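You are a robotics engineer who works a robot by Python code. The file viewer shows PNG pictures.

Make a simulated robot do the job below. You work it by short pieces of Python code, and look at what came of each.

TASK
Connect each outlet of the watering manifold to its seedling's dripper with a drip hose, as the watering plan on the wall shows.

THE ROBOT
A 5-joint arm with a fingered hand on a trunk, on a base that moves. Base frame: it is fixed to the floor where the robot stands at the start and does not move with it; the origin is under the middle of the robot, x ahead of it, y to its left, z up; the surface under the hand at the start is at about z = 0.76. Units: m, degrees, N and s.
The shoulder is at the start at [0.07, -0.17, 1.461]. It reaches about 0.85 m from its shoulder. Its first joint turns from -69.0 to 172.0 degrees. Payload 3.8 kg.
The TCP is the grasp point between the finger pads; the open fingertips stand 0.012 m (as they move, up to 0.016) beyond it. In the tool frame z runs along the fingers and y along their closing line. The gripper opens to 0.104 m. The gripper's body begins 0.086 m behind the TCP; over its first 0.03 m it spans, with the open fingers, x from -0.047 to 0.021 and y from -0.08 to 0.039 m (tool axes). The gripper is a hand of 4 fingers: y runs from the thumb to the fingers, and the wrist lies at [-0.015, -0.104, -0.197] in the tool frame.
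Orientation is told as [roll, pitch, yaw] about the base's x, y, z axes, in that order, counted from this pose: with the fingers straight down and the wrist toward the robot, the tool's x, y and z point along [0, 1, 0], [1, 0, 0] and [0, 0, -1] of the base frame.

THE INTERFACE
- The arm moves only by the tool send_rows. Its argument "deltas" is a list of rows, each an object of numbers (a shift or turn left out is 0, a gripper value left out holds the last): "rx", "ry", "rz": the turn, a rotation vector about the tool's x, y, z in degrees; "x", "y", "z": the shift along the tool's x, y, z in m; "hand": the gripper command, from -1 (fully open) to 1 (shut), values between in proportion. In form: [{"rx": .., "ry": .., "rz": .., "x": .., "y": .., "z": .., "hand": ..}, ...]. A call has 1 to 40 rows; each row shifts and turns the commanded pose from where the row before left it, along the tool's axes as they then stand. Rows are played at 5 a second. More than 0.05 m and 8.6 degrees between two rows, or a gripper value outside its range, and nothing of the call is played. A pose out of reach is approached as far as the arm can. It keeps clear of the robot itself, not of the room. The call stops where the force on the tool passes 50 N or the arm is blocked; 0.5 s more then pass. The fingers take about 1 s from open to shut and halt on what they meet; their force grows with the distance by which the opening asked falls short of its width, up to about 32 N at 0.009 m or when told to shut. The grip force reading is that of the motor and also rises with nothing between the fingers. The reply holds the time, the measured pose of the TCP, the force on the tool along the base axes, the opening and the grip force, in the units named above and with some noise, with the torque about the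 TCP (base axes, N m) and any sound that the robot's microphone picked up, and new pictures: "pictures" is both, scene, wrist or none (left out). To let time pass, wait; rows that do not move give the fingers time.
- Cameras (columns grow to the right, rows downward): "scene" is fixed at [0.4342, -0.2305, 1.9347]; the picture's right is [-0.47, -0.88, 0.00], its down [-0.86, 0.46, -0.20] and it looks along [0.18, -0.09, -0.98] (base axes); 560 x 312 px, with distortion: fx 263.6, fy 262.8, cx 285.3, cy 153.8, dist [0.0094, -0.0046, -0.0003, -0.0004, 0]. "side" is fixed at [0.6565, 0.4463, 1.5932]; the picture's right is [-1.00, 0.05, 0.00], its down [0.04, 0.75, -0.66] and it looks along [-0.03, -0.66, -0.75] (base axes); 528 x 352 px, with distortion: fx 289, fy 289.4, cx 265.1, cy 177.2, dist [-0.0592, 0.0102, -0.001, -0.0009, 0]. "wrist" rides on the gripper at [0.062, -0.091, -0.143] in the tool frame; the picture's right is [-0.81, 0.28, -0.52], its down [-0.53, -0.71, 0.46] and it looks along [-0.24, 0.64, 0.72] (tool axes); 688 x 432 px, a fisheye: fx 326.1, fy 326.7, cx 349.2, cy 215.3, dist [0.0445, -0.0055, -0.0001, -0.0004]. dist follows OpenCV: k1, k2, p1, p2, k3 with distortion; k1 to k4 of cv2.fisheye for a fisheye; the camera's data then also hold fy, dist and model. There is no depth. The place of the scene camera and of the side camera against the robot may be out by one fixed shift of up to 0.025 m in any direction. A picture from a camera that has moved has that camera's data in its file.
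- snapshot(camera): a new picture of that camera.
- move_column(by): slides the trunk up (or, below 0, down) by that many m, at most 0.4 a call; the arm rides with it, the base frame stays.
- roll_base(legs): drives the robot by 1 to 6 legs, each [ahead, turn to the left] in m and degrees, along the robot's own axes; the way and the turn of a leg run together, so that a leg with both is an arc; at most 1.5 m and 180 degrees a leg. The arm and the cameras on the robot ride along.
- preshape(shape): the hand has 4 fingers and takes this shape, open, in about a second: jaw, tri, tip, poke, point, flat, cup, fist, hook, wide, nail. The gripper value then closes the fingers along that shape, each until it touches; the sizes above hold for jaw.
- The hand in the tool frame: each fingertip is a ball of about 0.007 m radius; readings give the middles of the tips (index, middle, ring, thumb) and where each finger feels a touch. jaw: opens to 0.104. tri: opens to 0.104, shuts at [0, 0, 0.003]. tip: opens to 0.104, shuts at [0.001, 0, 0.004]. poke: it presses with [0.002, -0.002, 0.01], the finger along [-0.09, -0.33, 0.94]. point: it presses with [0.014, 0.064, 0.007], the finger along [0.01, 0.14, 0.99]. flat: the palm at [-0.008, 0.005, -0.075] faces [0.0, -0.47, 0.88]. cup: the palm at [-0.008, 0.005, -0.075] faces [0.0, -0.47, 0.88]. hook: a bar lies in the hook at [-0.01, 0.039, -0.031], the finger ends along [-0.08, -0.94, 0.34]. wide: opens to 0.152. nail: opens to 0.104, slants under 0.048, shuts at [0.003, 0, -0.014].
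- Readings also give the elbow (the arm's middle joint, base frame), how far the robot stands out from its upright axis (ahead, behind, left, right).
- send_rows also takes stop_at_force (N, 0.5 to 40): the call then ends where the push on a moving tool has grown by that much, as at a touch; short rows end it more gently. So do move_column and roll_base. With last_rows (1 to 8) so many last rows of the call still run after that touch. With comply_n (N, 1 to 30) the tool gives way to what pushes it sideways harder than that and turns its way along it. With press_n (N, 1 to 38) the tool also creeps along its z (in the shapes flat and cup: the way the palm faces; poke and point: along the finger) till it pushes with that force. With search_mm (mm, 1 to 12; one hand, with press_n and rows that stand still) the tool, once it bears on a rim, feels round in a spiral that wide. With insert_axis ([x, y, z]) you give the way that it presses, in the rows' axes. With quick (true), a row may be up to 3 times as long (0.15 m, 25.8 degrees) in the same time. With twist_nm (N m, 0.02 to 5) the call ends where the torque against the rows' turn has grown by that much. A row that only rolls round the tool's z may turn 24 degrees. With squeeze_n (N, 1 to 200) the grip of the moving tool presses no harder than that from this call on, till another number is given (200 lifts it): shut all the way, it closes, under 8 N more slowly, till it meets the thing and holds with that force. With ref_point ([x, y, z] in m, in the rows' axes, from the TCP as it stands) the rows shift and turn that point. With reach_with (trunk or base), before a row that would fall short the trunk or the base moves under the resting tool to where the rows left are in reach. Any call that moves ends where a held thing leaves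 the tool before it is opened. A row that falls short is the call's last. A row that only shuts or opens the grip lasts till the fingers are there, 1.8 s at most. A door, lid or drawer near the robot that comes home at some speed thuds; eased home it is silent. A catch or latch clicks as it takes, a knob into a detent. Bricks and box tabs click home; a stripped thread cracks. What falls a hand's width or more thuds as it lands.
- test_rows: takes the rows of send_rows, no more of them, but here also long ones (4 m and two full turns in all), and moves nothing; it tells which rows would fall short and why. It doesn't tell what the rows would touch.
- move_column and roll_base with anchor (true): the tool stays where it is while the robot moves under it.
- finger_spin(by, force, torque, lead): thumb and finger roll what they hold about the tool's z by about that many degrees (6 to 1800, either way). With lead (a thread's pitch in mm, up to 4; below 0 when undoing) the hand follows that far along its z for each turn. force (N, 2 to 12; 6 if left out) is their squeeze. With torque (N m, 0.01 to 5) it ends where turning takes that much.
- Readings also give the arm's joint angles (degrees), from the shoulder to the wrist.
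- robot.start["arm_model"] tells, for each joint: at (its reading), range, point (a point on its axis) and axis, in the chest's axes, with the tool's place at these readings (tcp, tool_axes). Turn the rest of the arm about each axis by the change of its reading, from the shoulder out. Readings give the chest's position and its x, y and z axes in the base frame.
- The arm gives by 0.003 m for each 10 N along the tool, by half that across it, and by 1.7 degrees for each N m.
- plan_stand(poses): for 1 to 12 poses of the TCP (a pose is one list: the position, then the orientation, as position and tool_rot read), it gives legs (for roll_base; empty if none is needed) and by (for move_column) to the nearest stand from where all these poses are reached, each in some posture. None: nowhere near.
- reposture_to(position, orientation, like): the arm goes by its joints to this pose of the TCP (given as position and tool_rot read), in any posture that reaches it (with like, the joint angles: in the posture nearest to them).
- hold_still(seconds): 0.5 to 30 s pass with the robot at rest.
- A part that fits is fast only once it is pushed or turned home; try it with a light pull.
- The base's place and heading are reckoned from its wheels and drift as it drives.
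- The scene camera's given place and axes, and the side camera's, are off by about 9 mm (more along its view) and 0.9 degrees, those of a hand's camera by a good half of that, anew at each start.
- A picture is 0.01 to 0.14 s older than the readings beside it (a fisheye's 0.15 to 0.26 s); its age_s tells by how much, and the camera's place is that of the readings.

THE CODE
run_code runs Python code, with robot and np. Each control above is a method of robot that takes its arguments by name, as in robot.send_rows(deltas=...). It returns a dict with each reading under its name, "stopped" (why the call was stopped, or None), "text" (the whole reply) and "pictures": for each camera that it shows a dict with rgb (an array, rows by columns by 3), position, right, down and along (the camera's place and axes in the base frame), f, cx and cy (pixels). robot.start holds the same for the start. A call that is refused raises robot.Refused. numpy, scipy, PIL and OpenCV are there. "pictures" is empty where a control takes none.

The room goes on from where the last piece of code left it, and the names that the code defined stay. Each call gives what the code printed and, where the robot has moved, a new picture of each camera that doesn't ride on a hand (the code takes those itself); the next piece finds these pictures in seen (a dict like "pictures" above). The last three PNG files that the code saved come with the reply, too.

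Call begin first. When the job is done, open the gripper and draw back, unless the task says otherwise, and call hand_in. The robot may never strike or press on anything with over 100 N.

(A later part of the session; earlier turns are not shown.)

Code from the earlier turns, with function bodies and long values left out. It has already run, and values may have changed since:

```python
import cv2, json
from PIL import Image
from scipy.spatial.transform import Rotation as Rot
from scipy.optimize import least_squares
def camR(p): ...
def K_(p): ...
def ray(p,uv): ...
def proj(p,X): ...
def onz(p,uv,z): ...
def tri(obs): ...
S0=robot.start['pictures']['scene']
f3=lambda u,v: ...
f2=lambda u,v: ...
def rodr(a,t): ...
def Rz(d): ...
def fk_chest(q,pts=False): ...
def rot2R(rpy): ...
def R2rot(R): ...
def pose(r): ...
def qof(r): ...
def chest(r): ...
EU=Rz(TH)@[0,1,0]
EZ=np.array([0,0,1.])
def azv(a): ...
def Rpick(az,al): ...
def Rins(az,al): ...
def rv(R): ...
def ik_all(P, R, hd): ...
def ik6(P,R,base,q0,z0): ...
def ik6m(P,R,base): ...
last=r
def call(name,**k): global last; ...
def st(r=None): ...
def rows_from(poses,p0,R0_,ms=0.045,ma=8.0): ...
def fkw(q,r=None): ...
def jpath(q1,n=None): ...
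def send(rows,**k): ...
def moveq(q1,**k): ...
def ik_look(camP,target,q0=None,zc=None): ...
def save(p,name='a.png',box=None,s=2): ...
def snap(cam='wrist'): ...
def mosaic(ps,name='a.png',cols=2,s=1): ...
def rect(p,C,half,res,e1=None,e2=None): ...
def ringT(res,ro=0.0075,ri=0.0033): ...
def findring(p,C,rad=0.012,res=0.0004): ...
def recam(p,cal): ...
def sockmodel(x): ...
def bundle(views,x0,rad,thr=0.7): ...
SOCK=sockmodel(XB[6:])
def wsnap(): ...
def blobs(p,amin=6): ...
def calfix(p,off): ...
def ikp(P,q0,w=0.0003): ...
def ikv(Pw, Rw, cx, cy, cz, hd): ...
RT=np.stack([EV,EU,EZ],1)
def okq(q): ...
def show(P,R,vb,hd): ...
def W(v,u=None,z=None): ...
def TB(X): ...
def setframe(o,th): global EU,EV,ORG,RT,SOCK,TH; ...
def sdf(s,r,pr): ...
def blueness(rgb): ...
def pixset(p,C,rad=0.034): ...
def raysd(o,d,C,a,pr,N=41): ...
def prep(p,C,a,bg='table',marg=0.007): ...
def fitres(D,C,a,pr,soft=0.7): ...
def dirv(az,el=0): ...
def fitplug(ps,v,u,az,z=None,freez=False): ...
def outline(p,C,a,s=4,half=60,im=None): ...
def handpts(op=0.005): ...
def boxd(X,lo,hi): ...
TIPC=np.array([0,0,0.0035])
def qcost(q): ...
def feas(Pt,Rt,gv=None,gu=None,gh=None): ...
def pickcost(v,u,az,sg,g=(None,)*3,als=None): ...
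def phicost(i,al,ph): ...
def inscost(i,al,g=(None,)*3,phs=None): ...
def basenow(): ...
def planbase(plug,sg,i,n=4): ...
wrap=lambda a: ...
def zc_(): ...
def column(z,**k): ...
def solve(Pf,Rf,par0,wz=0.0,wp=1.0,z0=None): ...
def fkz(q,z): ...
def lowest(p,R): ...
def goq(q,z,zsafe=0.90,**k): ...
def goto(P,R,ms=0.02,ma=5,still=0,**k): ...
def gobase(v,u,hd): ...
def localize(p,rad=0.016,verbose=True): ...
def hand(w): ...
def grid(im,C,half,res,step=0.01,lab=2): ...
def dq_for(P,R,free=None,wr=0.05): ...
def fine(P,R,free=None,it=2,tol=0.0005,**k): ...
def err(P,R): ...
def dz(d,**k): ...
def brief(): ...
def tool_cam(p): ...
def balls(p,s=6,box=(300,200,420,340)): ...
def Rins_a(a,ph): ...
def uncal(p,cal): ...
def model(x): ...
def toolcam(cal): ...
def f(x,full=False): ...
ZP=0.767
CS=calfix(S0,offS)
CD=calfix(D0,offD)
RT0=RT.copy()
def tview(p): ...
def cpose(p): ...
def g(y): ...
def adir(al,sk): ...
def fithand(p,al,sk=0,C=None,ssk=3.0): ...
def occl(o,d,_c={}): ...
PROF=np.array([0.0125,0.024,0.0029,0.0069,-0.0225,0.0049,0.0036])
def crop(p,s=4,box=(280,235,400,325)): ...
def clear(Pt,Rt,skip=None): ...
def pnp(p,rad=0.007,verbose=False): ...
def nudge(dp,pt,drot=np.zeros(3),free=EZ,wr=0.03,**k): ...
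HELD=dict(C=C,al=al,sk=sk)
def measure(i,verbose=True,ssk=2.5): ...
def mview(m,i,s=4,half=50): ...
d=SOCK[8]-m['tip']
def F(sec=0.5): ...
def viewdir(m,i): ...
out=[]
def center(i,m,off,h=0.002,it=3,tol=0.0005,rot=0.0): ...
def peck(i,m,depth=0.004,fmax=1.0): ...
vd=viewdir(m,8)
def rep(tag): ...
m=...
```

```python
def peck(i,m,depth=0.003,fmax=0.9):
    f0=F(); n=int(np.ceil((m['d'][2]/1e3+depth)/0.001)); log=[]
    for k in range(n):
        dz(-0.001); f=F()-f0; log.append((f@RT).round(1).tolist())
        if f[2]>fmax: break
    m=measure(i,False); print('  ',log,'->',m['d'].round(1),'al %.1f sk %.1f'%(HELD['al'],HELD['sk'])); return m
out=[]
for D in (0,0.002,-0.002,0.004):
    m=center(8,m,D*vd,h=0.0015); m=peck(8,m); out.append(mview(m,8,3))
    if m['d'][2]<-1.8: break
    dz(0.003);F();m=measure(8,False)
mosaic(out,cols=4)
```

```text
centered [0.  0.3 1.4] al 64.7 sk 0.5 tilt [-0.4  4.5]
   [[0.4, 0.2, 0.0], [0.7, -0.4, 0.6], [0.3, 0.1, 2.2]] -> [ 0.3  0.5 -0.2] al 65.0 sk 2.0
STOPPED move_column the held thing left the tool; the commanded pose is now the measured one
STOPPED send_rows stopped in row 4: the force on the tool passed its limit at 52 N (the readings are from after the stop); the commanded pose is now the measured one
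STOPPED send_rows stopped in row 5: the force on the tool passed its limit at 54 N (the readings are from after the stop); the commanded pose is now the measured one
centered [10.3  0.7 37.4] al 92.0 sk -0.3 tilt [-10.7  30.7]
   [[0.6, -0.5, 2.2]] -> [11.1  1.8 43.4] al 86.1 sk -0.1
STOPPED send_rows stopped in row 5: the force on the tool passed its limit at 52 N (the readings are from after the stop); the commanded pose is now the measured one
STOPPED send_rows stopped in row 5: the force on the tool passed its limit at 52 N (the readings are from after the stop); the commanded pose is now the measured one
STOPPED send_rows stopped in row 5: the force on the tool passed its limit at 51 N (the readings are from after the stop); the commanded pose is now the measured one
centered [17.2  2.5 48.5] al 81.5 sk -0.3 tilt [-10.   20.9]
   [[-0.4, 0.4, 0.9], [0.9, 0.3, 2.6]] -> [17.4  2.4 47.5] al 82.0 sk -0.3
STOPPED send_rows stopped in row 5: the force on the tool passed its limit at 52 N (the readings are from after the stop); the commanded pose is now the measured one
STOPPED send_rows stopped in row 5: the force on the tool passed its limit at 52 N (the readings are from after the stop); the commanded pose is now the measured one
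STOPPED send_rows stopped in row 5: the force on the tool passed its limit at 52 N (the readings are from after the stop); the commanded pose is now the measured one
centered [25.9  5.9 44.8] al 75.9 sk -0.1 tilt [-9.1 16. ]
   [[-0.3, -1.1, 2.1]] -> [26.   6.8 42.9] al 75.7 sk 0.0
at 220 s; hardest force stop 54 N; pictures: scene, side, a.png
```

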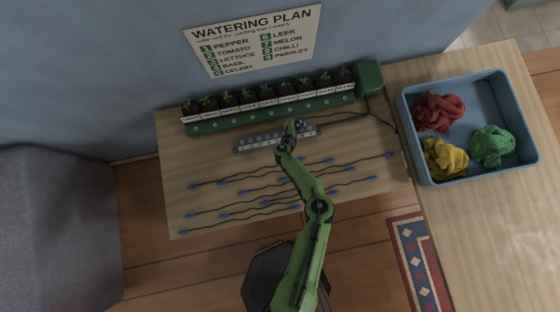

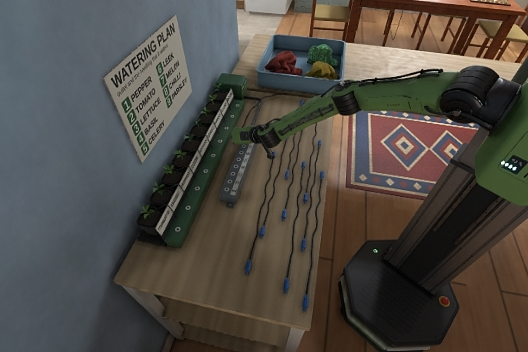

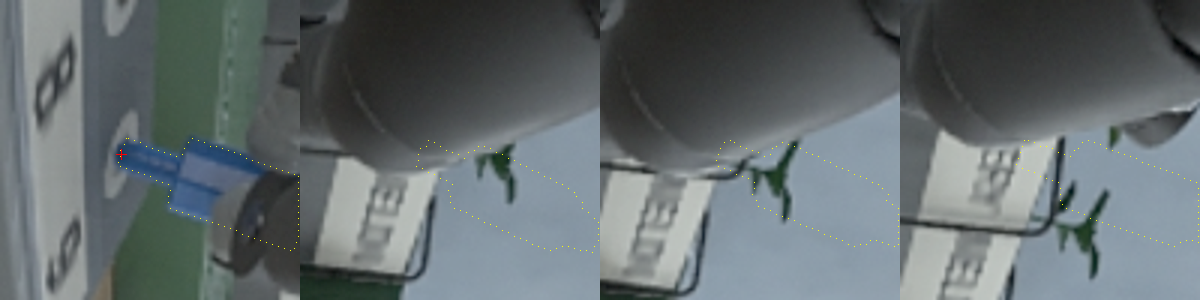

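```python
class Halt(Exception): pass
def call(name,ok=False,**k):
    global last
    last=getattr(robot,name)(**k)
    for l in last['text'].split('\n'):
        if l.startswith(('sound','heard','microphone')) or 'click' in l or 'thud' in l: print('SOUND',l)
    if last['stopped']:
        if not(ok and 'as much as was asked' in last['stopped']): raise Halt(name+': '+last['stopped'])
    return last
st(); dz(0.10); call('send_rows',deltas=[{'hand':hand(0.024)},{},{}]); st(); brief()
p=wsnap(); save(p,'w.png',s=1.3)
a=snap('scene');b=snap('side'); mosaic([a['rgb'][50:200,240:440],b['rgb'][50:200,170:370]],s=3.5)
pc,ids=pnp(p,verbose=True)
```

```text
t 219.7 P [ 0.802  -0.2594  0.8041] q [-16.6  62.6  55.5 -48.4  32.5] zc 1.2327 base [0.0003, -0.0017, 42.6] F [7.95, -2.22, 7.08] w 0.0 g 19.7
t 226.1 P [ 0.7988 -0.2608  0.9005] q [-16.8  62.3  55.7 -48.7  32.6] zc 1.3317 base [0.0003, -0.0018, 42.6] F [0.05, -0.1, 0.11] w 0.021 g 0.1
contact_force: [0.1, 0.1, 0.3] | mean force: [0.05, -0.1, 0.11] | moment: [-0.01, 0.01, 0.04] | fingertips: [[-0.0004, 0.0192, 0.0048], [-0.0094, -0.0039, -0.0467], [-0.0251, -0.007, -0.0556], [-0.0005, -0.0198, 0.0032]] | stops so far: 8, the hardest at 54 N
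pnp [5, 6, 7, 8, 14, 15, 16, 17] [-0.95  0.68 -0.22 -0.03 -0.13  0.22] 0.04
at 226 s; pictures: scene, side, w.png, a.png
```

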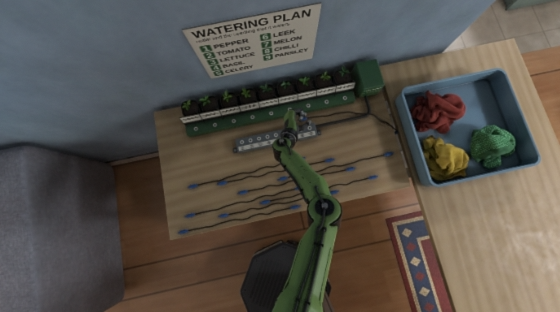

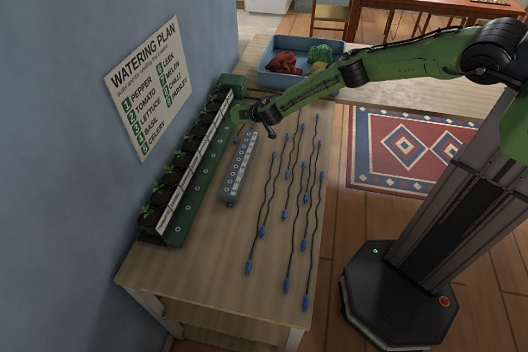

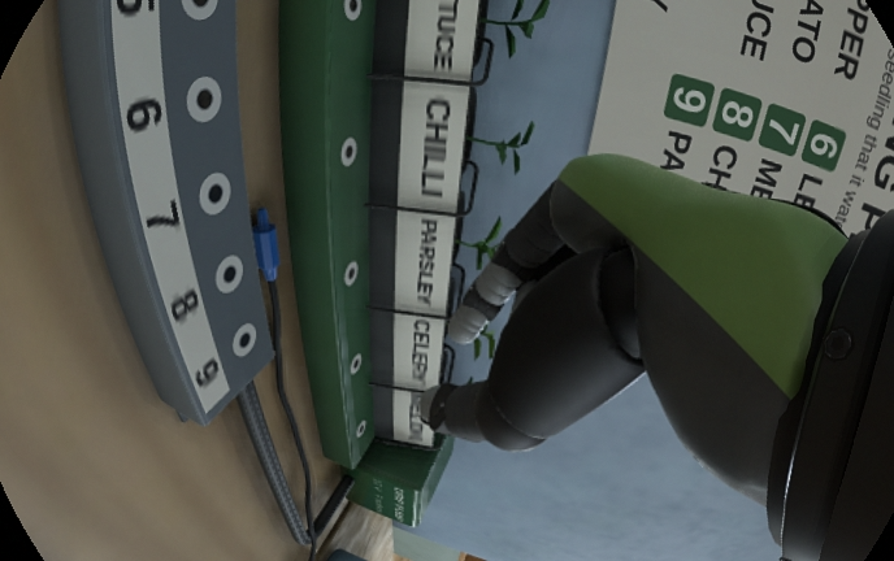

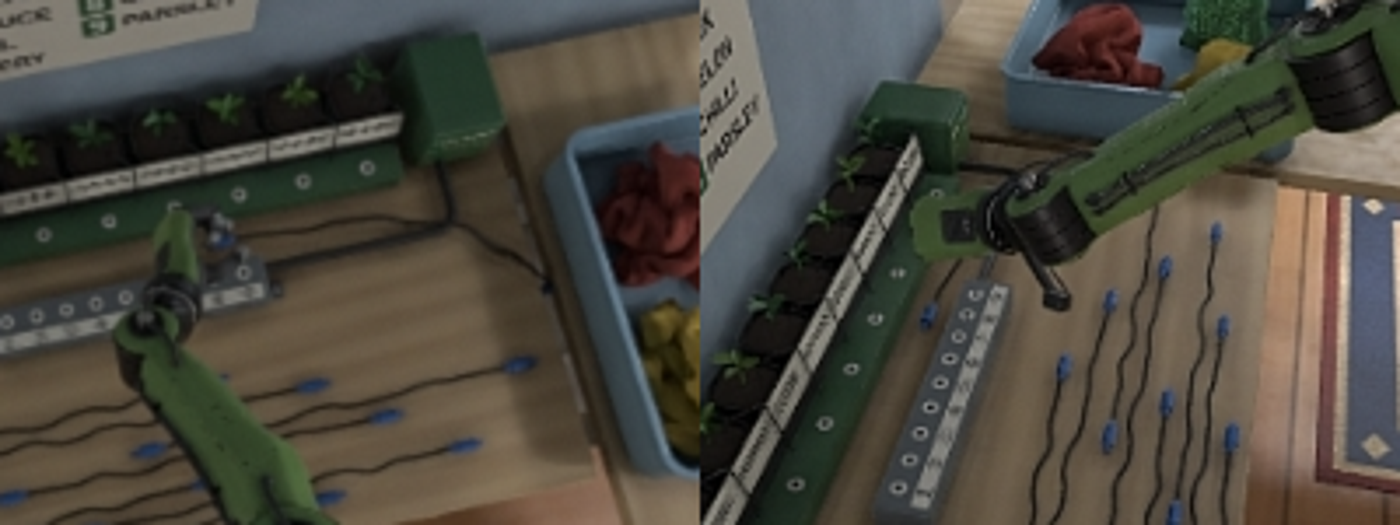

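```python
call('send_rows',deltas=[{'hand':-0.2}],squeeze_n=15)
call('preshape',shape='nail'); out=[]
for w in (0.05,0.036,0.028,0.022,0.016,0.012,0.006):
    call('send_rows',deltas=[{'hand':hand(w)},{},{},{}]); print(w,last['width'],last['fingertips'][0],last['fingertips'][3])
    if w in (0.028,0.012): out.append(crop(wsnap(),4,(290,200,430,330)))
call('send_rows',deltas=[{'hand':hand(0.013)},{},{}])
column(1.45)
tgt=recam(S0,CS)['position']+0.19*S0['along']+np.array([0.06,0,0])
q=ikp(tgt,np.array([40,60,120,-60,90.])); print(q,fkw(q)[0]-tgt,[TB(p).round(2) for p,R in jpath(q)][::5])
mosaic(out)
```

```text
0.05 0.0499 [0.0009, 0.0314, -0.0124] [0.0006, -0.0319, -0.013]
0.036 0.0361 [0.0012, 0.0253, -0.0146] [0.0012, -0.0265, -0.0151]
0.028 0.0278 [0.0007, 0.0214, -0.0139] [0.0024, -0.0222, -0.015]
0.022 0.0216 [0.003, 0.018, -0.013] [0.0019, -0.0193, -0.014]
0.016 0.0161 [0.0029, 0.015, -0.0133] [0.0028, -0.016, -0.0147]
0.012 0.0109 [0.0029, 0.0131, -0.0133] [0.0028, -0.0137, -0.0147]
0.006 0.0058 [0.0038, 0.0099, -0.0126] [0.0015, -0.0103, -0.0151]
[  63.118    94.1752  136.3843 -112.       27.5131] [0.0001 0.     0.0001] [array([ 0.82, -0.22,  1.05]), array([ 0.88, -0.05,  1.25]), array([0.83, 0.01, 1.48]), array([ 0.72, -0.02,  1.65]), array([ 0.57, -0.1 ,  1.73])]
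at 242 s; pictures: scene, side, a.png
```

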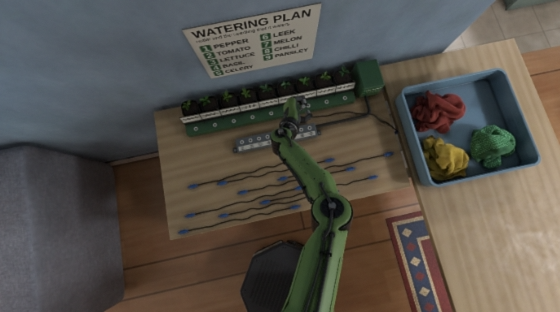

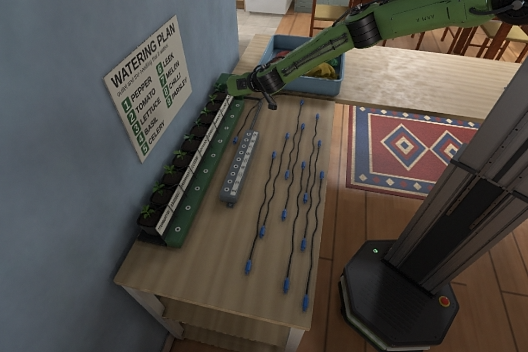

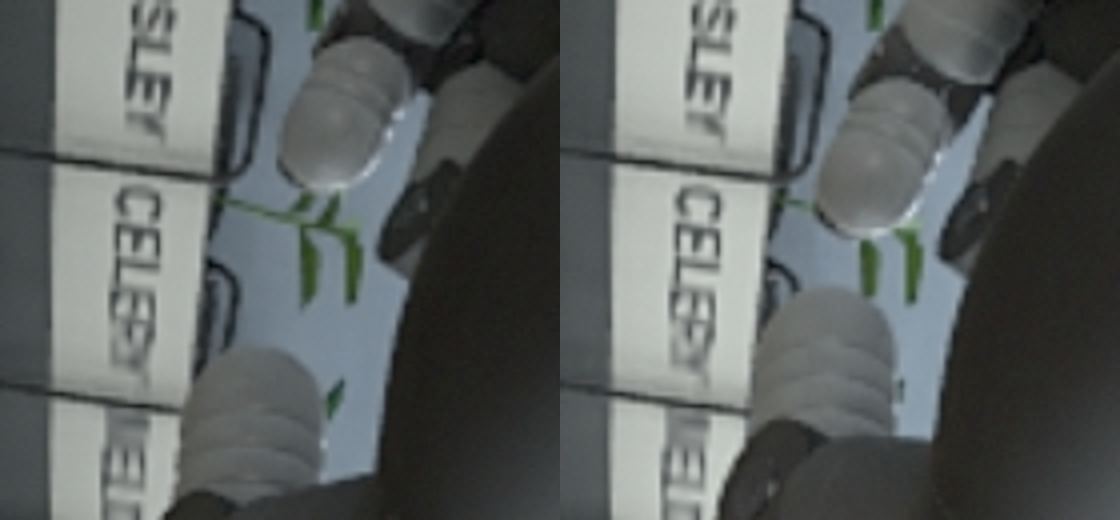

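```python
Sc=recam(S0,CS)
def f(q):
    p,R=fkw(q); d=Sc['position']-p; dist=np.linalg.norm(d); d/=dist
    return np.r_[(dist-0.16)*10,(R[:,0]-d)*1,np.maximum(0,np.abs(proj(Sc,p)-[285,154])-[170,60])/100,qcost(q)*0.02]
best=min((least_squares(f,q0,bounds=([-50,0,30,-105,-160],[110,85,135,105,160])) for q0 in ([60,50,100,-60,90.],[80,60,80,-30,0.],[50,40,120,-60,120.])),key=lambda s:s.cost)
q=best.x; print(q,best.fun,[TB(p).round(2) for p,R in jpath(q)][::5])
mid=np.array([10,55,105,-60,60.]); moveq(mid); moveq(q); ims=[]
def handpic(s=5):
    call('hold_still',seconds=0.5); ps=[snap('scene') for _ in range(3)]; p=recam(ps[0],CS); rgb=np.mean([x['rgb'] for x in ps],0).astype(np.uint8)
    P,R=pose(last); q=dict(p); q['rgb']=rgb
    im,_=rect(q,P+R@[0.002,0,-0.022],(0.055,0.04),0.00015,R[:,1],R[:,2]); im=(255*(im/255.)**0.6).astype(np.uint8); im=np.ascontiguousarray(im)
    for k in (0,3):
        t=last['fingertips'][k]; cv2.circle(im,(int((t[1]+0.055)/0.00015),int((t[2]+0.062)/0.00015)),int(0.007/0.00015),(255,255,0),1)
    return im
ims.append(handpic()); call('preshape',shape='tip'); call('send_rows',deltas=[{'hand':hand(0.013)},{},{}]); ims.append(handpic()); mosaic(ims)
```

```text
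[  77.0674   75.752   135.     -105.      134.2514] [-0.1608  0.0491  0.0093  0.0418  0.0788  0.2627  0.1856] [array([ 0.81, -0.22,  1.03]), array([ 0.87, -0.04,  1.17]), array([0.87, 0.07, 1.37]), array([0.8 , 0.1 , 1.57]), array([0.69, 0.05, 1.73]), array([ 0.55, -0.05,  1.81])]
at 254 s; pictures: scene, side, a.png
```

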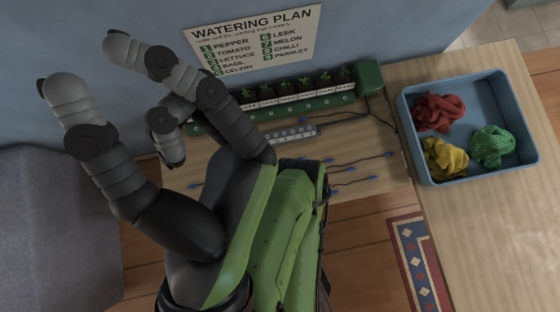

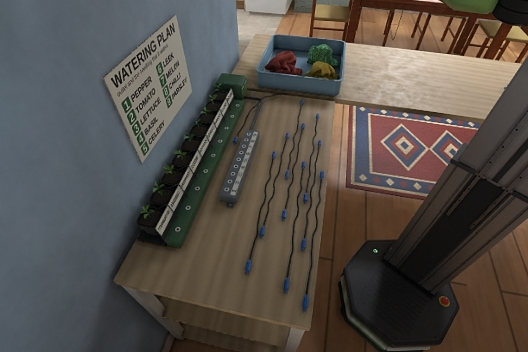

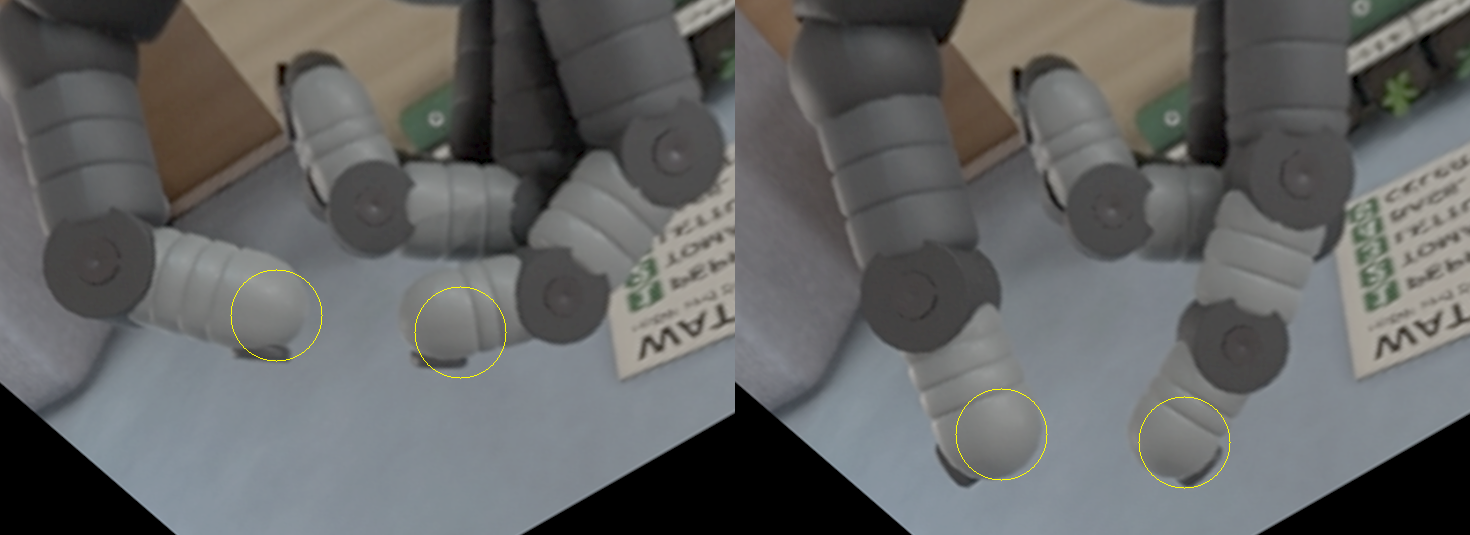

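```python
moveq(mid); moveq([-5,50,100,-40,100]); st()
def dz(d,**k): return call('move_column',by=float(d),ok='stop_at_force' in k,**k)
TIPS={'tip':np.array([0.0003,0,0.0033]),'nail':np.array([0.0025,0,-0.014])}
def setshape(sh,w):
    global TIPC
    if last['shape']!=sh: call('preshape',shape=sh)
    TIPC=TIPS[sh]; call('send_rows',deltas=[{'hand':hand(w)},{},{}])
def tippos():
    P,R=pose(last); return TB(P+R@TIPC)
def hover(pl,al,h=0.11,daz=0):
    s=solve(lambda R:W(pl[0],pl[1],ZP+0.002)-R@TIPC,lambda a:Rpick(pl[2]+daz,a),al)
    if not s['c']<6: raise Halt(f"pick not reachable {s['c']:.1f} {s['q']} {s['par']} {s['e']}")
    goq(s['q'],s['z']+h,zsafe=min(0.87,0.76+h)); return s
def lookplug(pl):
    F(); p=wsnap(); localize(p,verbose=False); pc,ids=pnp(p); x,e=fitplug([pc],*pl[:3]); print('plug',x[:3].round(4),'e %.2f'%e,'rings',len(ids))
    return x,e,pc
def descend(pl,al,daz=0,fwd=0.0,side=0.0,fz=2.0):
    a=azv(pl[2]); c=W(pl[0],pl[1],ZP+0.002)+fwd*a+side*np.cross(EZ,a)
    s=solve(lambda R:c-R@TIPC,lambda a_:Rpick(pl[2]+daz,a_),al,wz=0.0)
    if not s['c']<6: raise Halt('pick not reachable')
    goq(s['q'],s['z']+0.03,zsafe=0.785); off=zc_()-s['z']
    fine(s['P']+[0,0,off],s['R'],free=s['R'][:,1],it=2,tol=0.001)
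    e=err(s['P'],s['R']); dz(-(e[0][2]/1e3-0.007),stop_at_force=3)
    if last['stopped']: raise Halt('touched early at %s'%tippos())
    f0=F(); 
    for k in range(12):
        dz(-0.0012); f=F()-f0
        if f[2]>fz: break
    print('al',s['par'],'err',err(s['P'],s['R']),'tip z %.4f'%tippos()[2],'F',(f@RT).round(1),'touch',last.get('touch')); return s,f0
setshape('tip',0.022)
pl=(0.642,0.27,90); s=hover(pl,48); x,e,pc=lookplug(pl); save(pc,s=1)
s,f0=descend(x,48,fz=1.0)
for k in range(3):
    dz(-0.001); f=F()-f0; p=wsnap(); print((f@RT).round(1),'%.4f'%tippos()[2],'cam %.4f'%(cpose(p)[0]+cpose(p)[1]@TIPC)[2],last['touch'],last['fingertips'][0],last['fingertips'][3])
    if f[2]>9: break
```

```text
t 261.7 P [0.6903 0.2277 1.1179] q [ -4.8  49.7 100.1 -40.3  99.4] zc 1.4517 base [0.0003, -0.0018, 42.6] F [-0.2, 0.0, -0.6] w 0.0123 g 0.0
Traceback (most recent call last):
  File "code36", line 32, in <module>
    pl=(0.642,0.27,90); s=hover(pl,48); x,e,pc=lookplug(pl); save(pc,s=1)
                          ~~~~~^^^^^^^
  File "code36", line 13, in hover
    if not s['c']<6: raise Halt(f"pick not reachable {s['c']:.1f} {s['q']} {s['par']} {s['e']}")
                     ^^^^^^^^^^^^^^^^^^^^^^^^^^^^^^^^^^^^^^^^^^^^^^^^^^^^^^^^^^^^^^^^^^^^^^^^^^^
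Halt: pick not reachable 25.4 [ 21.1774  19.6974  33.6358 -13.8257  67.4513] 62.0 0.2917481846159176
at 263 s; pictures: scene, side
```

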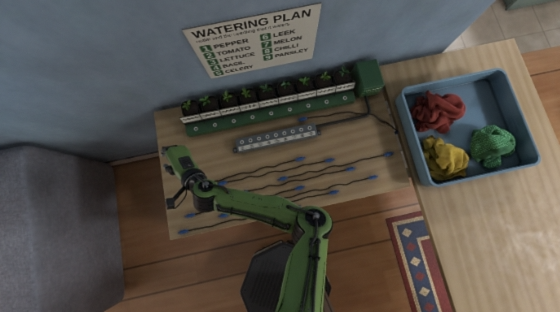

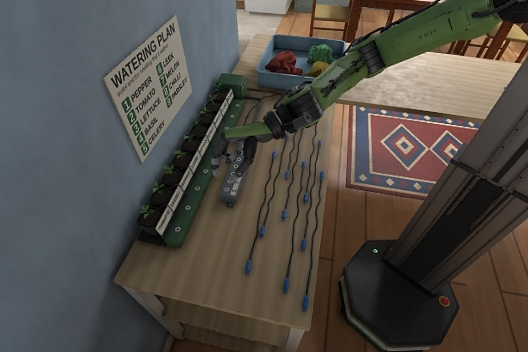

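```python
def besthd(pl,al):
    b=basenow(); hs=np.arange(-30,96,2.); c,z=feas([pl[0],pl[1],ZP+0.003],RT.T@Rpick(pl[2],al),hs*0+b[0],hs*0+b[1],hs)
    c=c+np.abs(hs-b[2])*0.003; cs=np.maximum(np.maximum(np.roll(c,1),np.roll(c,-1)),c); k=cs.argmin(); print('best heading',hs[k],cs[k]); return hs[k]
b=basenow(); gobase(b[0],b[1],besthd(pl,48))
s=hover(pl,48); x,e,pc=lookplug(pl); save(pc,s=1)
s,f0=descend(x,48,fz=1.0)
for k in range(3):
    dz(-0.001); f=F()-f0; p=wsnap(); print((f@RT).round(1),'%.4f'%tippos()[2],'cam %.4f'%(cpose(p)[0]+cpose(p)[1]@TIPC)[2],last['touch'],last['fingertips'][0],last['fingertips'][3])
    if f[2]>9: break
```

```text
best heading -30.0 inf
base [  0.001    0.0009 -31.5409]
Traceback (most recent call last):
  File "code37", line 6, in <module>
    s=hover(pl,48); x,e,pc=lookplug(pl); save(pc,s=1)
  File "code36", line 13, in hover
    if not s['c']<6: raise Halt(f"pick not reachable {s['c']:.1f} {s['q']} {s['par']} {s['e']}")
                     ^^^^^^^^^^^^^^^^^^^^^^^^^^^^^^^^^^^^^^^^^^^^^^^^^^^^^^^^^^^^^^^^^^^^^^^^^^^
Halt: pick not reachable inf [ 66.528  -62.927   10.9619 -37.8325  32.4516] 48.0 -2.892543502348989
at 267 s; pictures: scene, side
```

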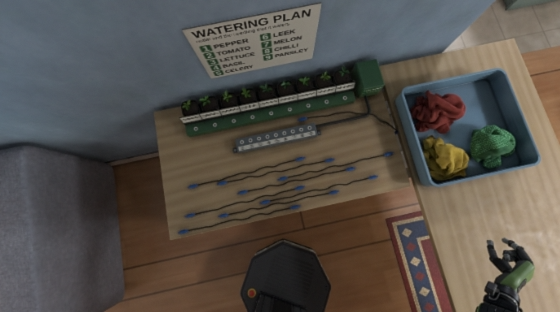

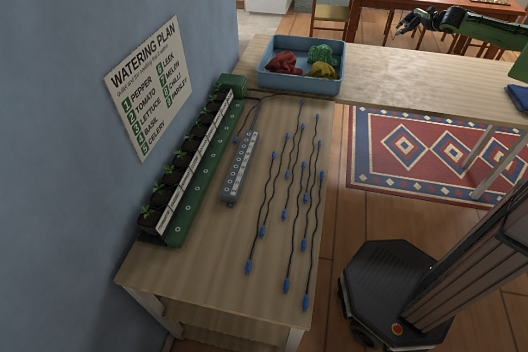

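```python
from scipy.ndimage import maximum_filter
GV,GU,GH=np.meshgrid(np.arange(-0.10,0.101,0.04),np.arange(-0.30,0.42,0.03),np.arange(-40,97,3.),indexing='ij')
def choose(c,wm=0.6):
    b=basenow(); cc=np.minimum(c,4); cs=0.5*cc+0.5*maximum_filter(cc,size=(1,1,3),mode='nearest')
    dist=np.hypot(GV-b[0],GU-b[1]); cs=np.where(np.isfinite(c),cs+wm*dist+0.002*np.abs(GH-b[2]),np.inf)
    k=np.unravel_index(cs.argmin(),cs.shape)
    if not c[k]<3.5: raise Halt('no stand')
    print(f'stand {GV[k]:.2f} {GU[k]:.2f} {GH[k]:.0f} cost {c[k]:.2f} {cs[k]:.2f}'); return k
def travel(k):
    lo=lowest(*pose(last))
    if lo<0.98: column(min(1.48,zc_()+0.99-lo))
    if np.hypot(*(np.array(last['position'][:2])-last['robot x, y, heading'][:2]))>0.70 or lowest(*pose(last))<0.97:
        goq([-5,50,110,-45,qof(last)[4]],1.42,zsafe=0.9)
    gobase(GV[k],GU[k],GH[k])
a=snap('scene');b=snap('side'); mosaic([a['rgb'][70:170,270:420],b['rgb'][70:170,200:350]],'b.png',s=4.5)
cp,_,_=pickcost(*pl,1,als=(48,)); k=choose(cp); travel(k)
s=hover(pl,48); x,e,pc=lookplug(pl); save(pc,s=1)
```

```text
stand 0.10 -0.03 65 cost 0.06 0.32
base [ 0.1014 -0.0297 65.4591]
plug [ 0.6415  0.2691 92.6125] e 0.08 rings 1
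at 280 s; pictures: scene, side, b.png, a.png
```

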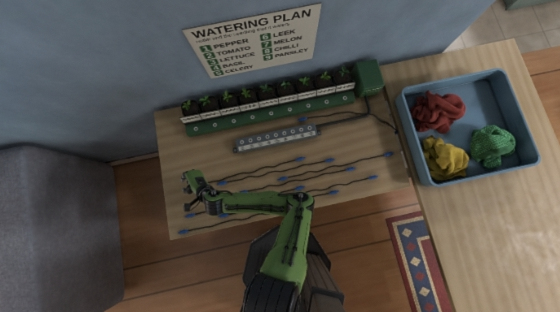

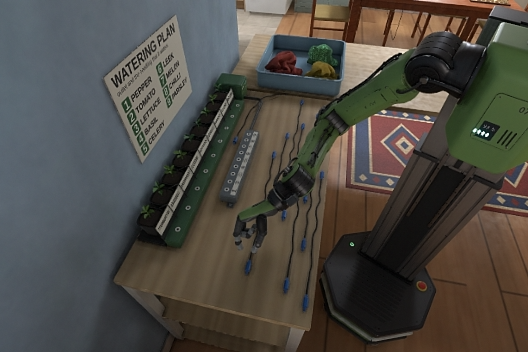

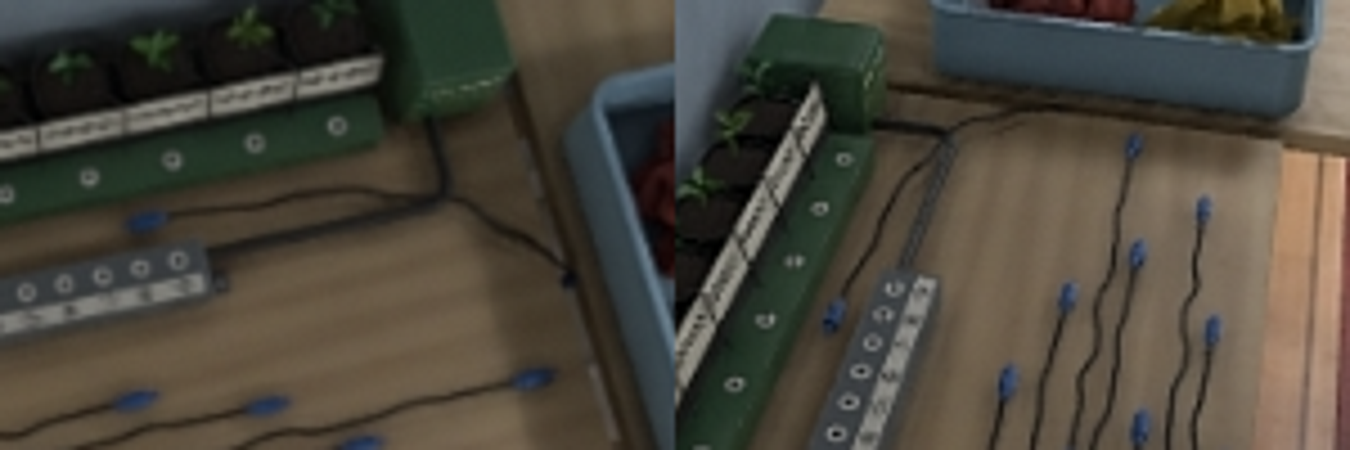

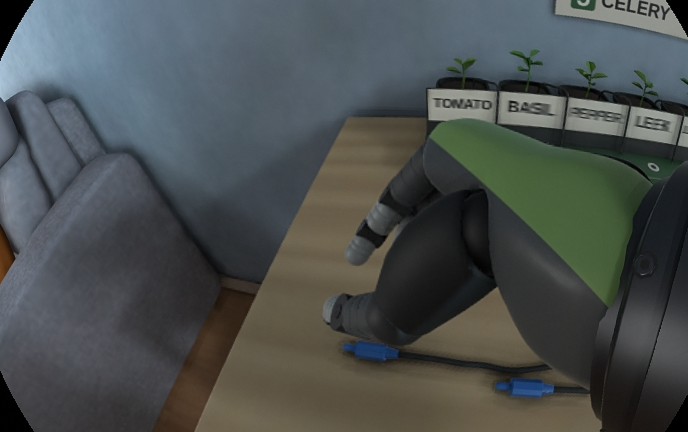

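```python
s,f0=descend(x,48,fz=1.0)
for k in range(3):
    dz(-0.001); f=F()-f0; p=wsnap(); print((f@RT).round(1),'%.4f'%tippos()[2],'cam %.4f'%(cpose(p)[0]+cpose(p)[1]@TIPC)[2],last.get('touch'),last['fingertips'][0],last['fingertips'][3])
    if f[2]>9: break
def fitfree(p,al,C,sk=0):
    return fithand(p,al,sk,C,ssk=1.5)
def offs(C,al):
    a=adir(al,0); n=np.array([-a[2],0,a[0]])*np.sign(al); t=(np.array(last['fingertips'][0])+last['fingertips'][3])/2; return ((C-TIPC)@a*1e3).round(1),((C-TIPC)@n*1e3).round(1),(C[1]*1e3).round(1)
P,R=cpose(p); xx,e=fitplug([p],*x[:3]); Ct=R.T@(W(xx[0],xx[1],ZP)-P); print(xx,Ct,offs(Ct,48))
C,al,sk,e=fitfree(p,48,Ct); print(C,al,sk,e,offs(C,al))
mosaic([crop(p,5,(280,215,410,335))],cols=1)
```

```text
al 48.0 err (array([-0.1, -0.8,  0.5]), array([0.7, 0. , 0.1])) tip z 0.7695 F [0.1 0.1 2.3] touch [[-0.005, 0.0191, 0.0105], None, None, [-0.0048, -0.02, 0.0121]]
[ 0.2 -0.2  5.1] 0.7701 cam 0.7696 [[-0.0053, 0.0223, 0.0106], None, None, [-0.0045, -0.0222, 0.0114]] [0.0009, 0.0198, 0.0041] [0.0008, -0.0202, 0.0026]
[-0.9  0.   6.7] 0.7691 cam 0.7692 [[-0.0045, 0.0197, 0.0115], None, None, [-0.0053, -0.022, 0.0106]] [0.0002, 0.019, 0.0039] [0.0013, -0.0212, 0.0032]
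[-1.9 -0.5  8.1] 0.7690 cam 0.7689 [[-0.0058, 0.0178, 0.0111], None, None, [-0.0047, -0.0206, 0.0116]] [0.0008, 0.0181, 0.0039] [0.0007, -0.0192, 0.0029]
[ 0.6394  0.2687 93.3959  0.767   0.    ] [-0.0006  0.0011  0.005 ] (np.float64(0.4), np.float64(1.9), np.float64(1.1))
[-0.001   0.0009  0.005 ] 43.56982530407302 2.365665335411151 0.08008587998447166 (np.float64(0.3), np.float64(2.1), np.float64(0.9))
at 297 s; pictures: scene, side, a.png
```

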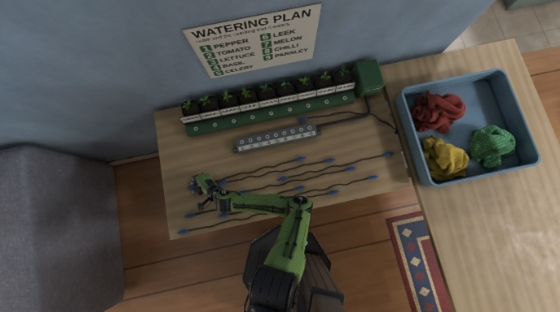

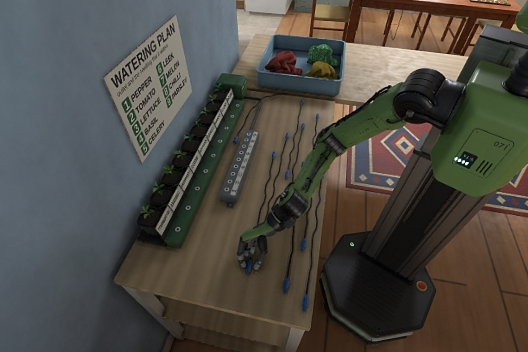

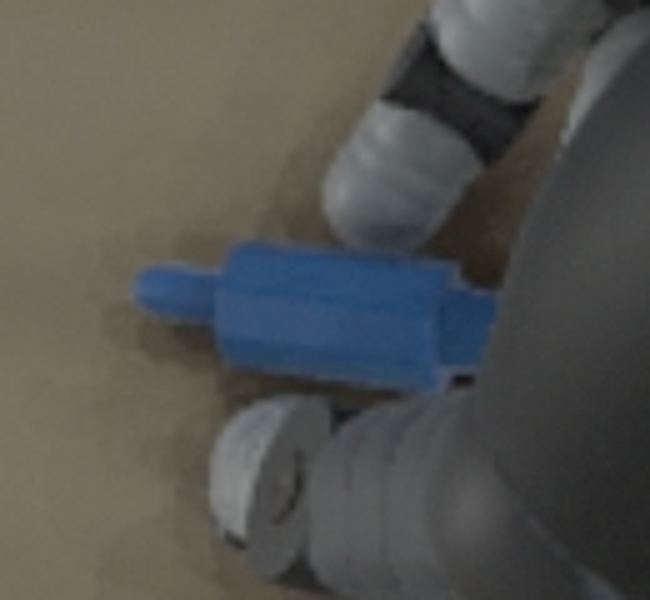

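```python
out=[]
def hrep(tag,al0=None):
    global C,al,sk
    p=wsnap(); C,al,sk,e=fithand(p,al0 or al,0,C,ssk=1.5); out.append(crop(p,3,(280,215,410,335)))
    t=last.get('touch') or [None]*4
    print(tag,'al %.1f sk %.1f e %.2f'%(al,sk,e),'along/out/y',[float(v) for v in offs(C,al)],'w',last['width'],'g',last['gripper_force'],'tips',last['fingertips'][0],last['fingertips'][3],'touch',t[0],t[3],'F',last.get('mean force'))
call('send_rows',deltas=[{'hand':1.0},{},{}],squeeze_n=12); hrep('closed',48)
dz(0.022);F(); hrep('lifted')
for sq in (18,24,32):
    call('send_rows',deltas=[{'hand':1.0},{},{},{},{}],squeeze_n=sq); hrep('sq%d'%sq)
mosaic(out,cols=5)
```

```text
closed al 44.0 sk 2.0 e 0.05 along/out/y [2.0, 5.4, -0.2] w 0.0078 g 12.3 tips [0.001, 0.0104, 0.0042] [0.0016, -0.0127, 0.003] touch [-0.001, 0.0081, 0.0065] [0.0003, -0.0093, 0.0049] F [-0.37, -0.92, 7.35]
lifted al 42.9 sk 0.3 e 0.06 along/out/y [1.9, 6.0, -0.2] w 0.006 g 5.4 tips [0.001, 0.0111, 0.0052] [0.0, -0.013, 0.0033] touch [-0.0008, 0.0057, 0.0054] [0.0, -0.0069, 0.0042] F [-0.21, 0.04, 0.08]
sq18 al 43.2 sk 0.6 e 0.06 along/out/y [2.0, 5.6, -0.3] w 0.0064 g 7.8 tips [0.0013, 0.0095, 0.0044] [0.0007, -0.0126, 0.0035] touch [0.0007, 0.0061, 0.0042] [0.0002, -0.0067, 0.0038] F [-0.13, -0.22, 0.32]
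sq24 al 43.1 sk 0.4 e 0.07 along/out/y [2.5, 5.8, -0.2] w 0.0065 g 11.2 tips [0.0014, 0.0105, 0.0051] [0.0007, -0.0126, 0.0035] touch [0.0007, 0.0057, 0.0048] [0.0004, -0.008, 0.0042] F [-0.21, -0.09, -0.01]
sq32 al 43.1 sk 0.6 e 0.07 along/out/y [2.3, 5.6, -0.3] w 0.007 g 14.5 tips [0.0022, 0.0095, 0.0041] [0.0007, -0.0126, 0.0035] touch [0.0012, 0.0063, 0.0038] [0.0009, -0.0077, 0.0046] F [0.12, 0.19, -0.01]
at 303 s; pictures: scene, side, a.png
```

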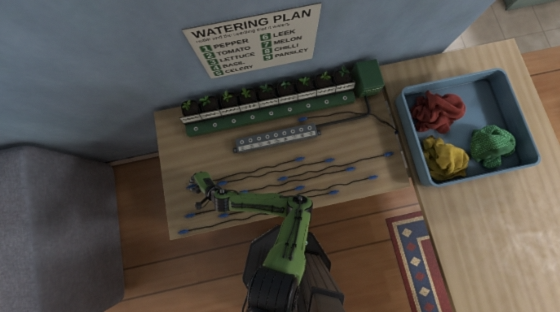

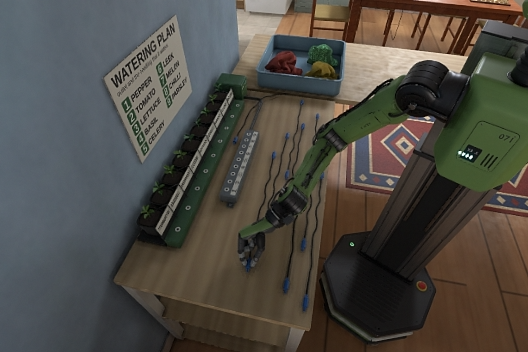

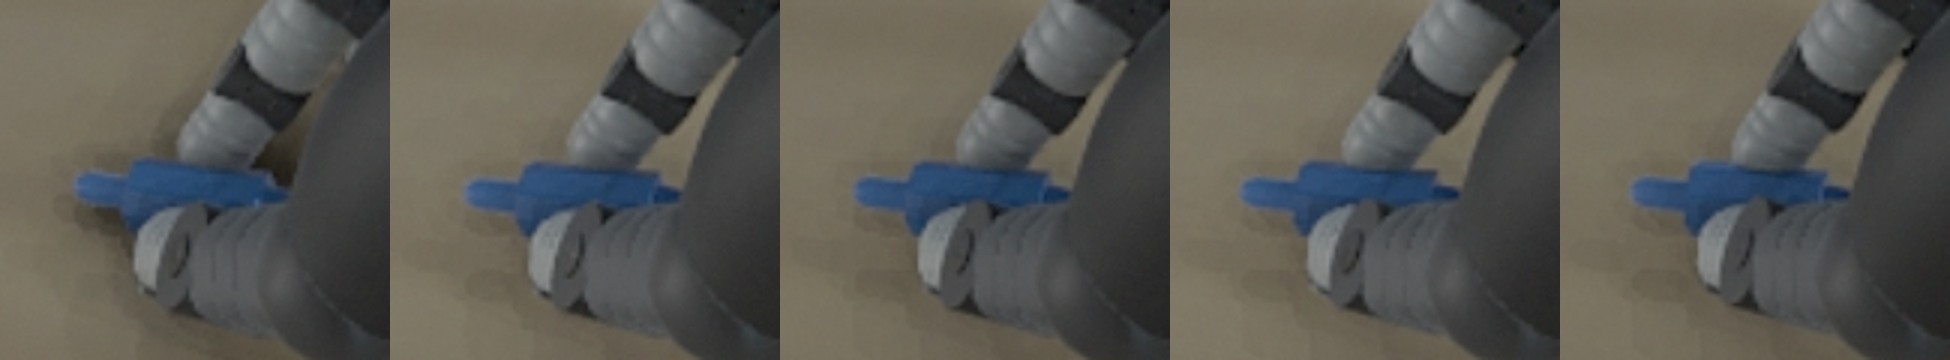

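```python
OUT=0.002
def heldC(s,y,al):
    a=adir(al,0); n=np.array([-a[2],0,a[0]])*np.sign(al); return TIPC+a*s+n*OUT+[0,y,0]
def fithand2(p,s0,y0,al0):
    t=tview(p); x=np.array([s0*1e3,y0*1e3,al0,0.])
    for marg,soft in ((0.011,2.2),(0.006,1.1),(0.003,0.6)):
        D=list(prep(t,heldC(x[0]/1e3,x[1]/1e3,x[2]),adir(x[2],0),bg='any',marg=marg)); occ=occl(D[0],D[1])
        if D[2].sum()<120: raise Halt('plug not seen in the hand')
        def mod(y): return 1/(1+np.exp(np.clip(raysd(D[0],D[1],heldC(y[0]/1e3,y[1]/1e3,y[2]),adir(y[2],0),PROF+[0,0,0,y[3]/1e3,0,0,0])/(soft*D[3]),-30,30)))
        def f(y):
            y=y-100; m=mod(y); return np.r_[(m-D[2])*np.where(occ&(m>D[2]),0,1)/0.5,y[3]/0.15]
        s=least_squares(f,x+100,diff_step=3e-4,max_nfev=15); x=s.x-100
    m=mod(x); iou=np.minimum(m,D[2]).sum()/np.maximum(np.where(occ,D[2],m),D[2]).sum()
    return x[0]/1e3,x[1]/1e3,x[2],iou
def held(p=None,verbose=True):
    p=p or wsnap(); s_,y,al,iou=fithand2(p,HELD['s'],HELD['y'],HELD['al'])
    if verbose: print(f'held s {s_*1e3:.1f} y {y*1e3:.1f} al {al:.1f} iou {iou:.2f}')
    if iou<0.5 or abs(s_)>0.012 or abs(y)>0.007: raise Halt(f'held fit bad {s_} {y} {al} {iou}')
    HELD.update(s=s_,y=y,al=al,C=heldC(s_,y,al),iou=iou); return p
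def measure(i,verbose=True):
    p=held(verbose=False); pc,ids=pnp(p); P,R=cpose(pc); a=adir(HELD['al'],0); pt=HELD['C']+a*PROF[1]; tip=P+R@pt; aw=R@a
    m=dict(p=pc,tip=tip,aw=aw,d=(tip-SOCK[i])@RT*1000,pt=pt,a=a,P=P,R=R,ids=ids)
    if verbose: show_m(m)
    return m
def show_m(m,tag=''): print(f"{tag} tip-socket {m['d'].round(1)} tilt {np.degrees((m['aw']@RT)[:2]).round(1)} | s {HELD['s']*1e3:.1f} y {HELD['y']*1e3:.1f} al {HELD['al']:.1f} iou {HELD['iou']:.2f} rings {len(m['ids'])}")
def solve_ins(i,h,ph0=None):
    a=adir(HELD['al'],0); pt=HELD['C']+a*PROF[1]; b=basenow(); Z=np.arange(0.98,1.47,0.004); best=None
    for ph in np.arange(-54,66,1.5):
        R=Rins_a(a,ph); P=SOCK[i]+[0,0,h]-R@pt; hd,sf=clear(TB(P)-[0,0,h+0.0115],RT.T@R,i)
        if hd<0.0: continue
        q,e,ok=ikv(TB(P),RT.T@R,b[0],b[1],Z,b[2]); ok=ok&okq(q)
        c=np.where(ok,qcost(q)+(e/0.4)**2+(max(0,0.008-hd)/0.004)**2+(max(0,0.005-sf)/0.012)**2+((ph/60)**2 if ph0 is None else ((ph-ph0)/10)**2)+(np.maximum(0,Z-1.38)/0.03)**2,np.inf); k=c.argmin()
        if best is None or c[k]<best['c']: best=dict(c=c[k],q=q[k],z=Z[k],ph=ph,e=e[k],P=P,R=R,hard=hd,soft=sf)
    print('ins',{k:np.round(best[k],3) for k in ('c','q','z','ph','hard','soft')})
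    if not best['c']<8: raise Halt('insert not reachable')
    return best
HELD=dict(s=0.002,y=-0.002,al=44); held()
si=solve_ins(11,0.02); print([(TB(p_).round(2)) for p_,R_ in jpath(si['q'])][::3])
```

```text
held s 0.3 y -2.4 al 43.2 iou 0.92
ins {'c': np.float64(0.001), 'q': array([ -2.898,  52.599,  73.597, -51.962,  20.143]), 'z': np.float64(1.284), 'ph': np.float64(0.0), 'hard': np.float64(0.015), 'soft': np.float64(0.055)}
[array([0.65, 0.26, 0.78]), array([0.69, 0.24, 0.77]), array([0.72, 0.21, 0.76]), array([0.76, 0.18, 0.75]), array([0.79, 0.15, 0.75]), array([0.83, 0.11, 0.76]), array([0.86, 0.07, 0.77])]
at 303 s; pictures: none, as the robot has not moved
```

```python
def carry(q1,zend,zfly=0.85,band=0.035):
    """joint move in pieces; the lowest point of hand and plug stays within zfly..zfly+band"""
    q1=np.array(q1,float); q0=qof(last); n=int(max(2,np.ceil(np.abs(q1-q0).max()/3))); Q=[q0+(q1-q0)*t for t in np.linspace(0,1,n+1)]
    def low(q):
        p,R=fkw(q); return min(lowest(p,R),(p+R@(HELD['C']+adir(HELD['al'],0)*PROF[1]))[2] if HELD else 9)-zc_()
    L=np.array([low(q) for q in Q]); i=0
    while i<n:
        j=i+1
        while j<n and np.ptp(L[i:j+2])<band: j+=1
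        zt=zfly-L[i:j+1].min()
        if zt>1.487: raise Halt('trunk too low')
        if zc_()<zt-0.003 or zc_()>zt+0.02: column(zt)
        moveq(Q[j],stop_at_force=12) if False else moveq(Q[j]); i=j
        if abs(np.linalg.norm(last['contact_force']))>6: raise Halt('force during carry %s'%last['contact_force'])
    column(zend,stop_at_force=4) if zend<zc_() else column(zend)
def nudge(dp,pt,drot=np.zeros(3),free=EZ,wr=0.03,maxd=0.02,**k):
    if np.linalg.norm(dp)>maxd: raise Halt('nudge too big %s'%dp)
    q0=qof(last); p0,R0_=fkw(q0); Rt=Rot.from_rotvec(drot).as_matrix()@R0_
    def f(d):
        p,R=fkw(q0+d); e=rv(R@Rt.T)
        if free is not None: e=e-0.7*free*(e@free)
        return np.r_[p+R@pt-(p0+R0_@pt+dp),e*wr]*1000
    d=least_squares(f,np.zeros(5)).x; n=int(max(1,np.ceil(np.linalg.norm(dp)/k.pop('ms',0.008)),np.ceil(np.abs(d).max()/2.5)))
    k.setdefault('stop_at_force',6); still=k.pop('still',2)
    return send(rows_from([fkw(q0+d*t) for t in np.linspace(0,1,n+1)[1:]],p0,R0_)+[{}]*still,**k)
def center(i,m,off=np.zeros(3),h=0.003,it=4,tol=0.0005,rot=0.0):
    for k in range(it):
        d=SOCK[i]+off+[0,0,h]-m['tip']; dr=np.cross(m['aw'],-EZ)*rot
        if np.linalg.norm(d[:2])<tol and np.linalg.norm(dr)<0.04: break
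        nudge(d*[1,1,0],m['pt'],dr if np.linalg.norm(dr)>0.03 else np.zeros(3)); m=measure(i,False)
    d=h-m['d'][2]/1e3
    if abs(d)>0.0012: dz(d,stop_at_force=3); F(); m=measure(i,False)
    show_m(m,'centered'); return m
carry(si['q'],si['z']); F(); p=wsnap(); localize(p); m=measure(11); out=[mview(m,11)]
m=center(11,m,h=0.008,rot=1.0); m=center(11,m,h=0.002); out.append(mview(m,11)); mosaic(out); save(m['p'],'w.png',s=1)
```

```text
SOUND heard: thud
Traceback (most recent call last):
  File "code42", line 14, in carry
    moveq(Q[j],stop_at_force=12) if False else moveq(Q[j]); i=j
                                               ~~~~~^^^^^^
  File "code5", line 40, in moveq
    return send(rows_from(jpath(np.array(q1,float)),*pose(last)),**k)
  File "code5", line 36, in send
    r=call('send_rows',deltas=rows[i:i+40],**k)
  File "code33", line 9, in call
    if not(ok and 'as much as was asked' in last['stopped']): raise Halt(name+': '+last['stopped'])
                                                              ^^^^^^^^^^^^^^^^^^^^^^^^^^^^^^^^^^^^^
Halt: send_rows: stopped in row 4: the held thing left the tool; the commanded pose is now the measured one
at 307 s; pictures: scene, side
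```

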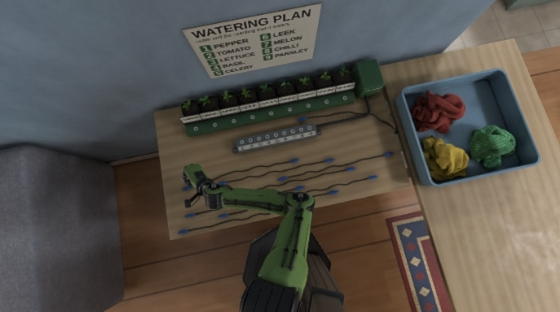

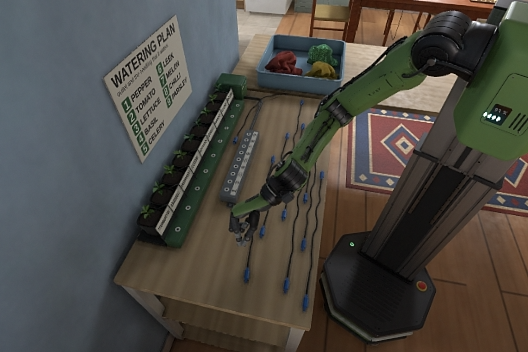

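```python
call('send_rows',deltas=[{'hand':hand(0.024)}],squeeze_n=12); setshape('nail',0.024); HELD={}
def plugs_fixed(cam='scene'):
    p=recam(snap(cam),CS if cam=='scene' else CD); o=[]
    for c,a in blobs(p,5):
        t=onz(p,c,ZP)@RT0
        if 0.42<t[0]<0.93 and -0.68<t[1]<0.42: o.append(t[:2])
    return np.array(sorted(o,key=lambda t:-t[0]))
L=plugs_fixed('side'); g=L[np.argmin(np.linalg.norm(L-[0.64,0.29],axis=1))]; print(g)
pl=(g[0],g[1],90); cp,_,_=pickcost(*pl,1,tuple(basenow()[:,None]),als=(62,)); print(cp)
s=hover(pl,62,h=0.10); x,e,pc=lookplug(pl); save(pc,s=1)
```

```text
[0.6397 0.2949]
[0.0473]
loc: no rings
plug [  0.6447   0.2936 114.1284] e 0.16 rings 0
at 316 s; pictures: scene, side, a.png
```

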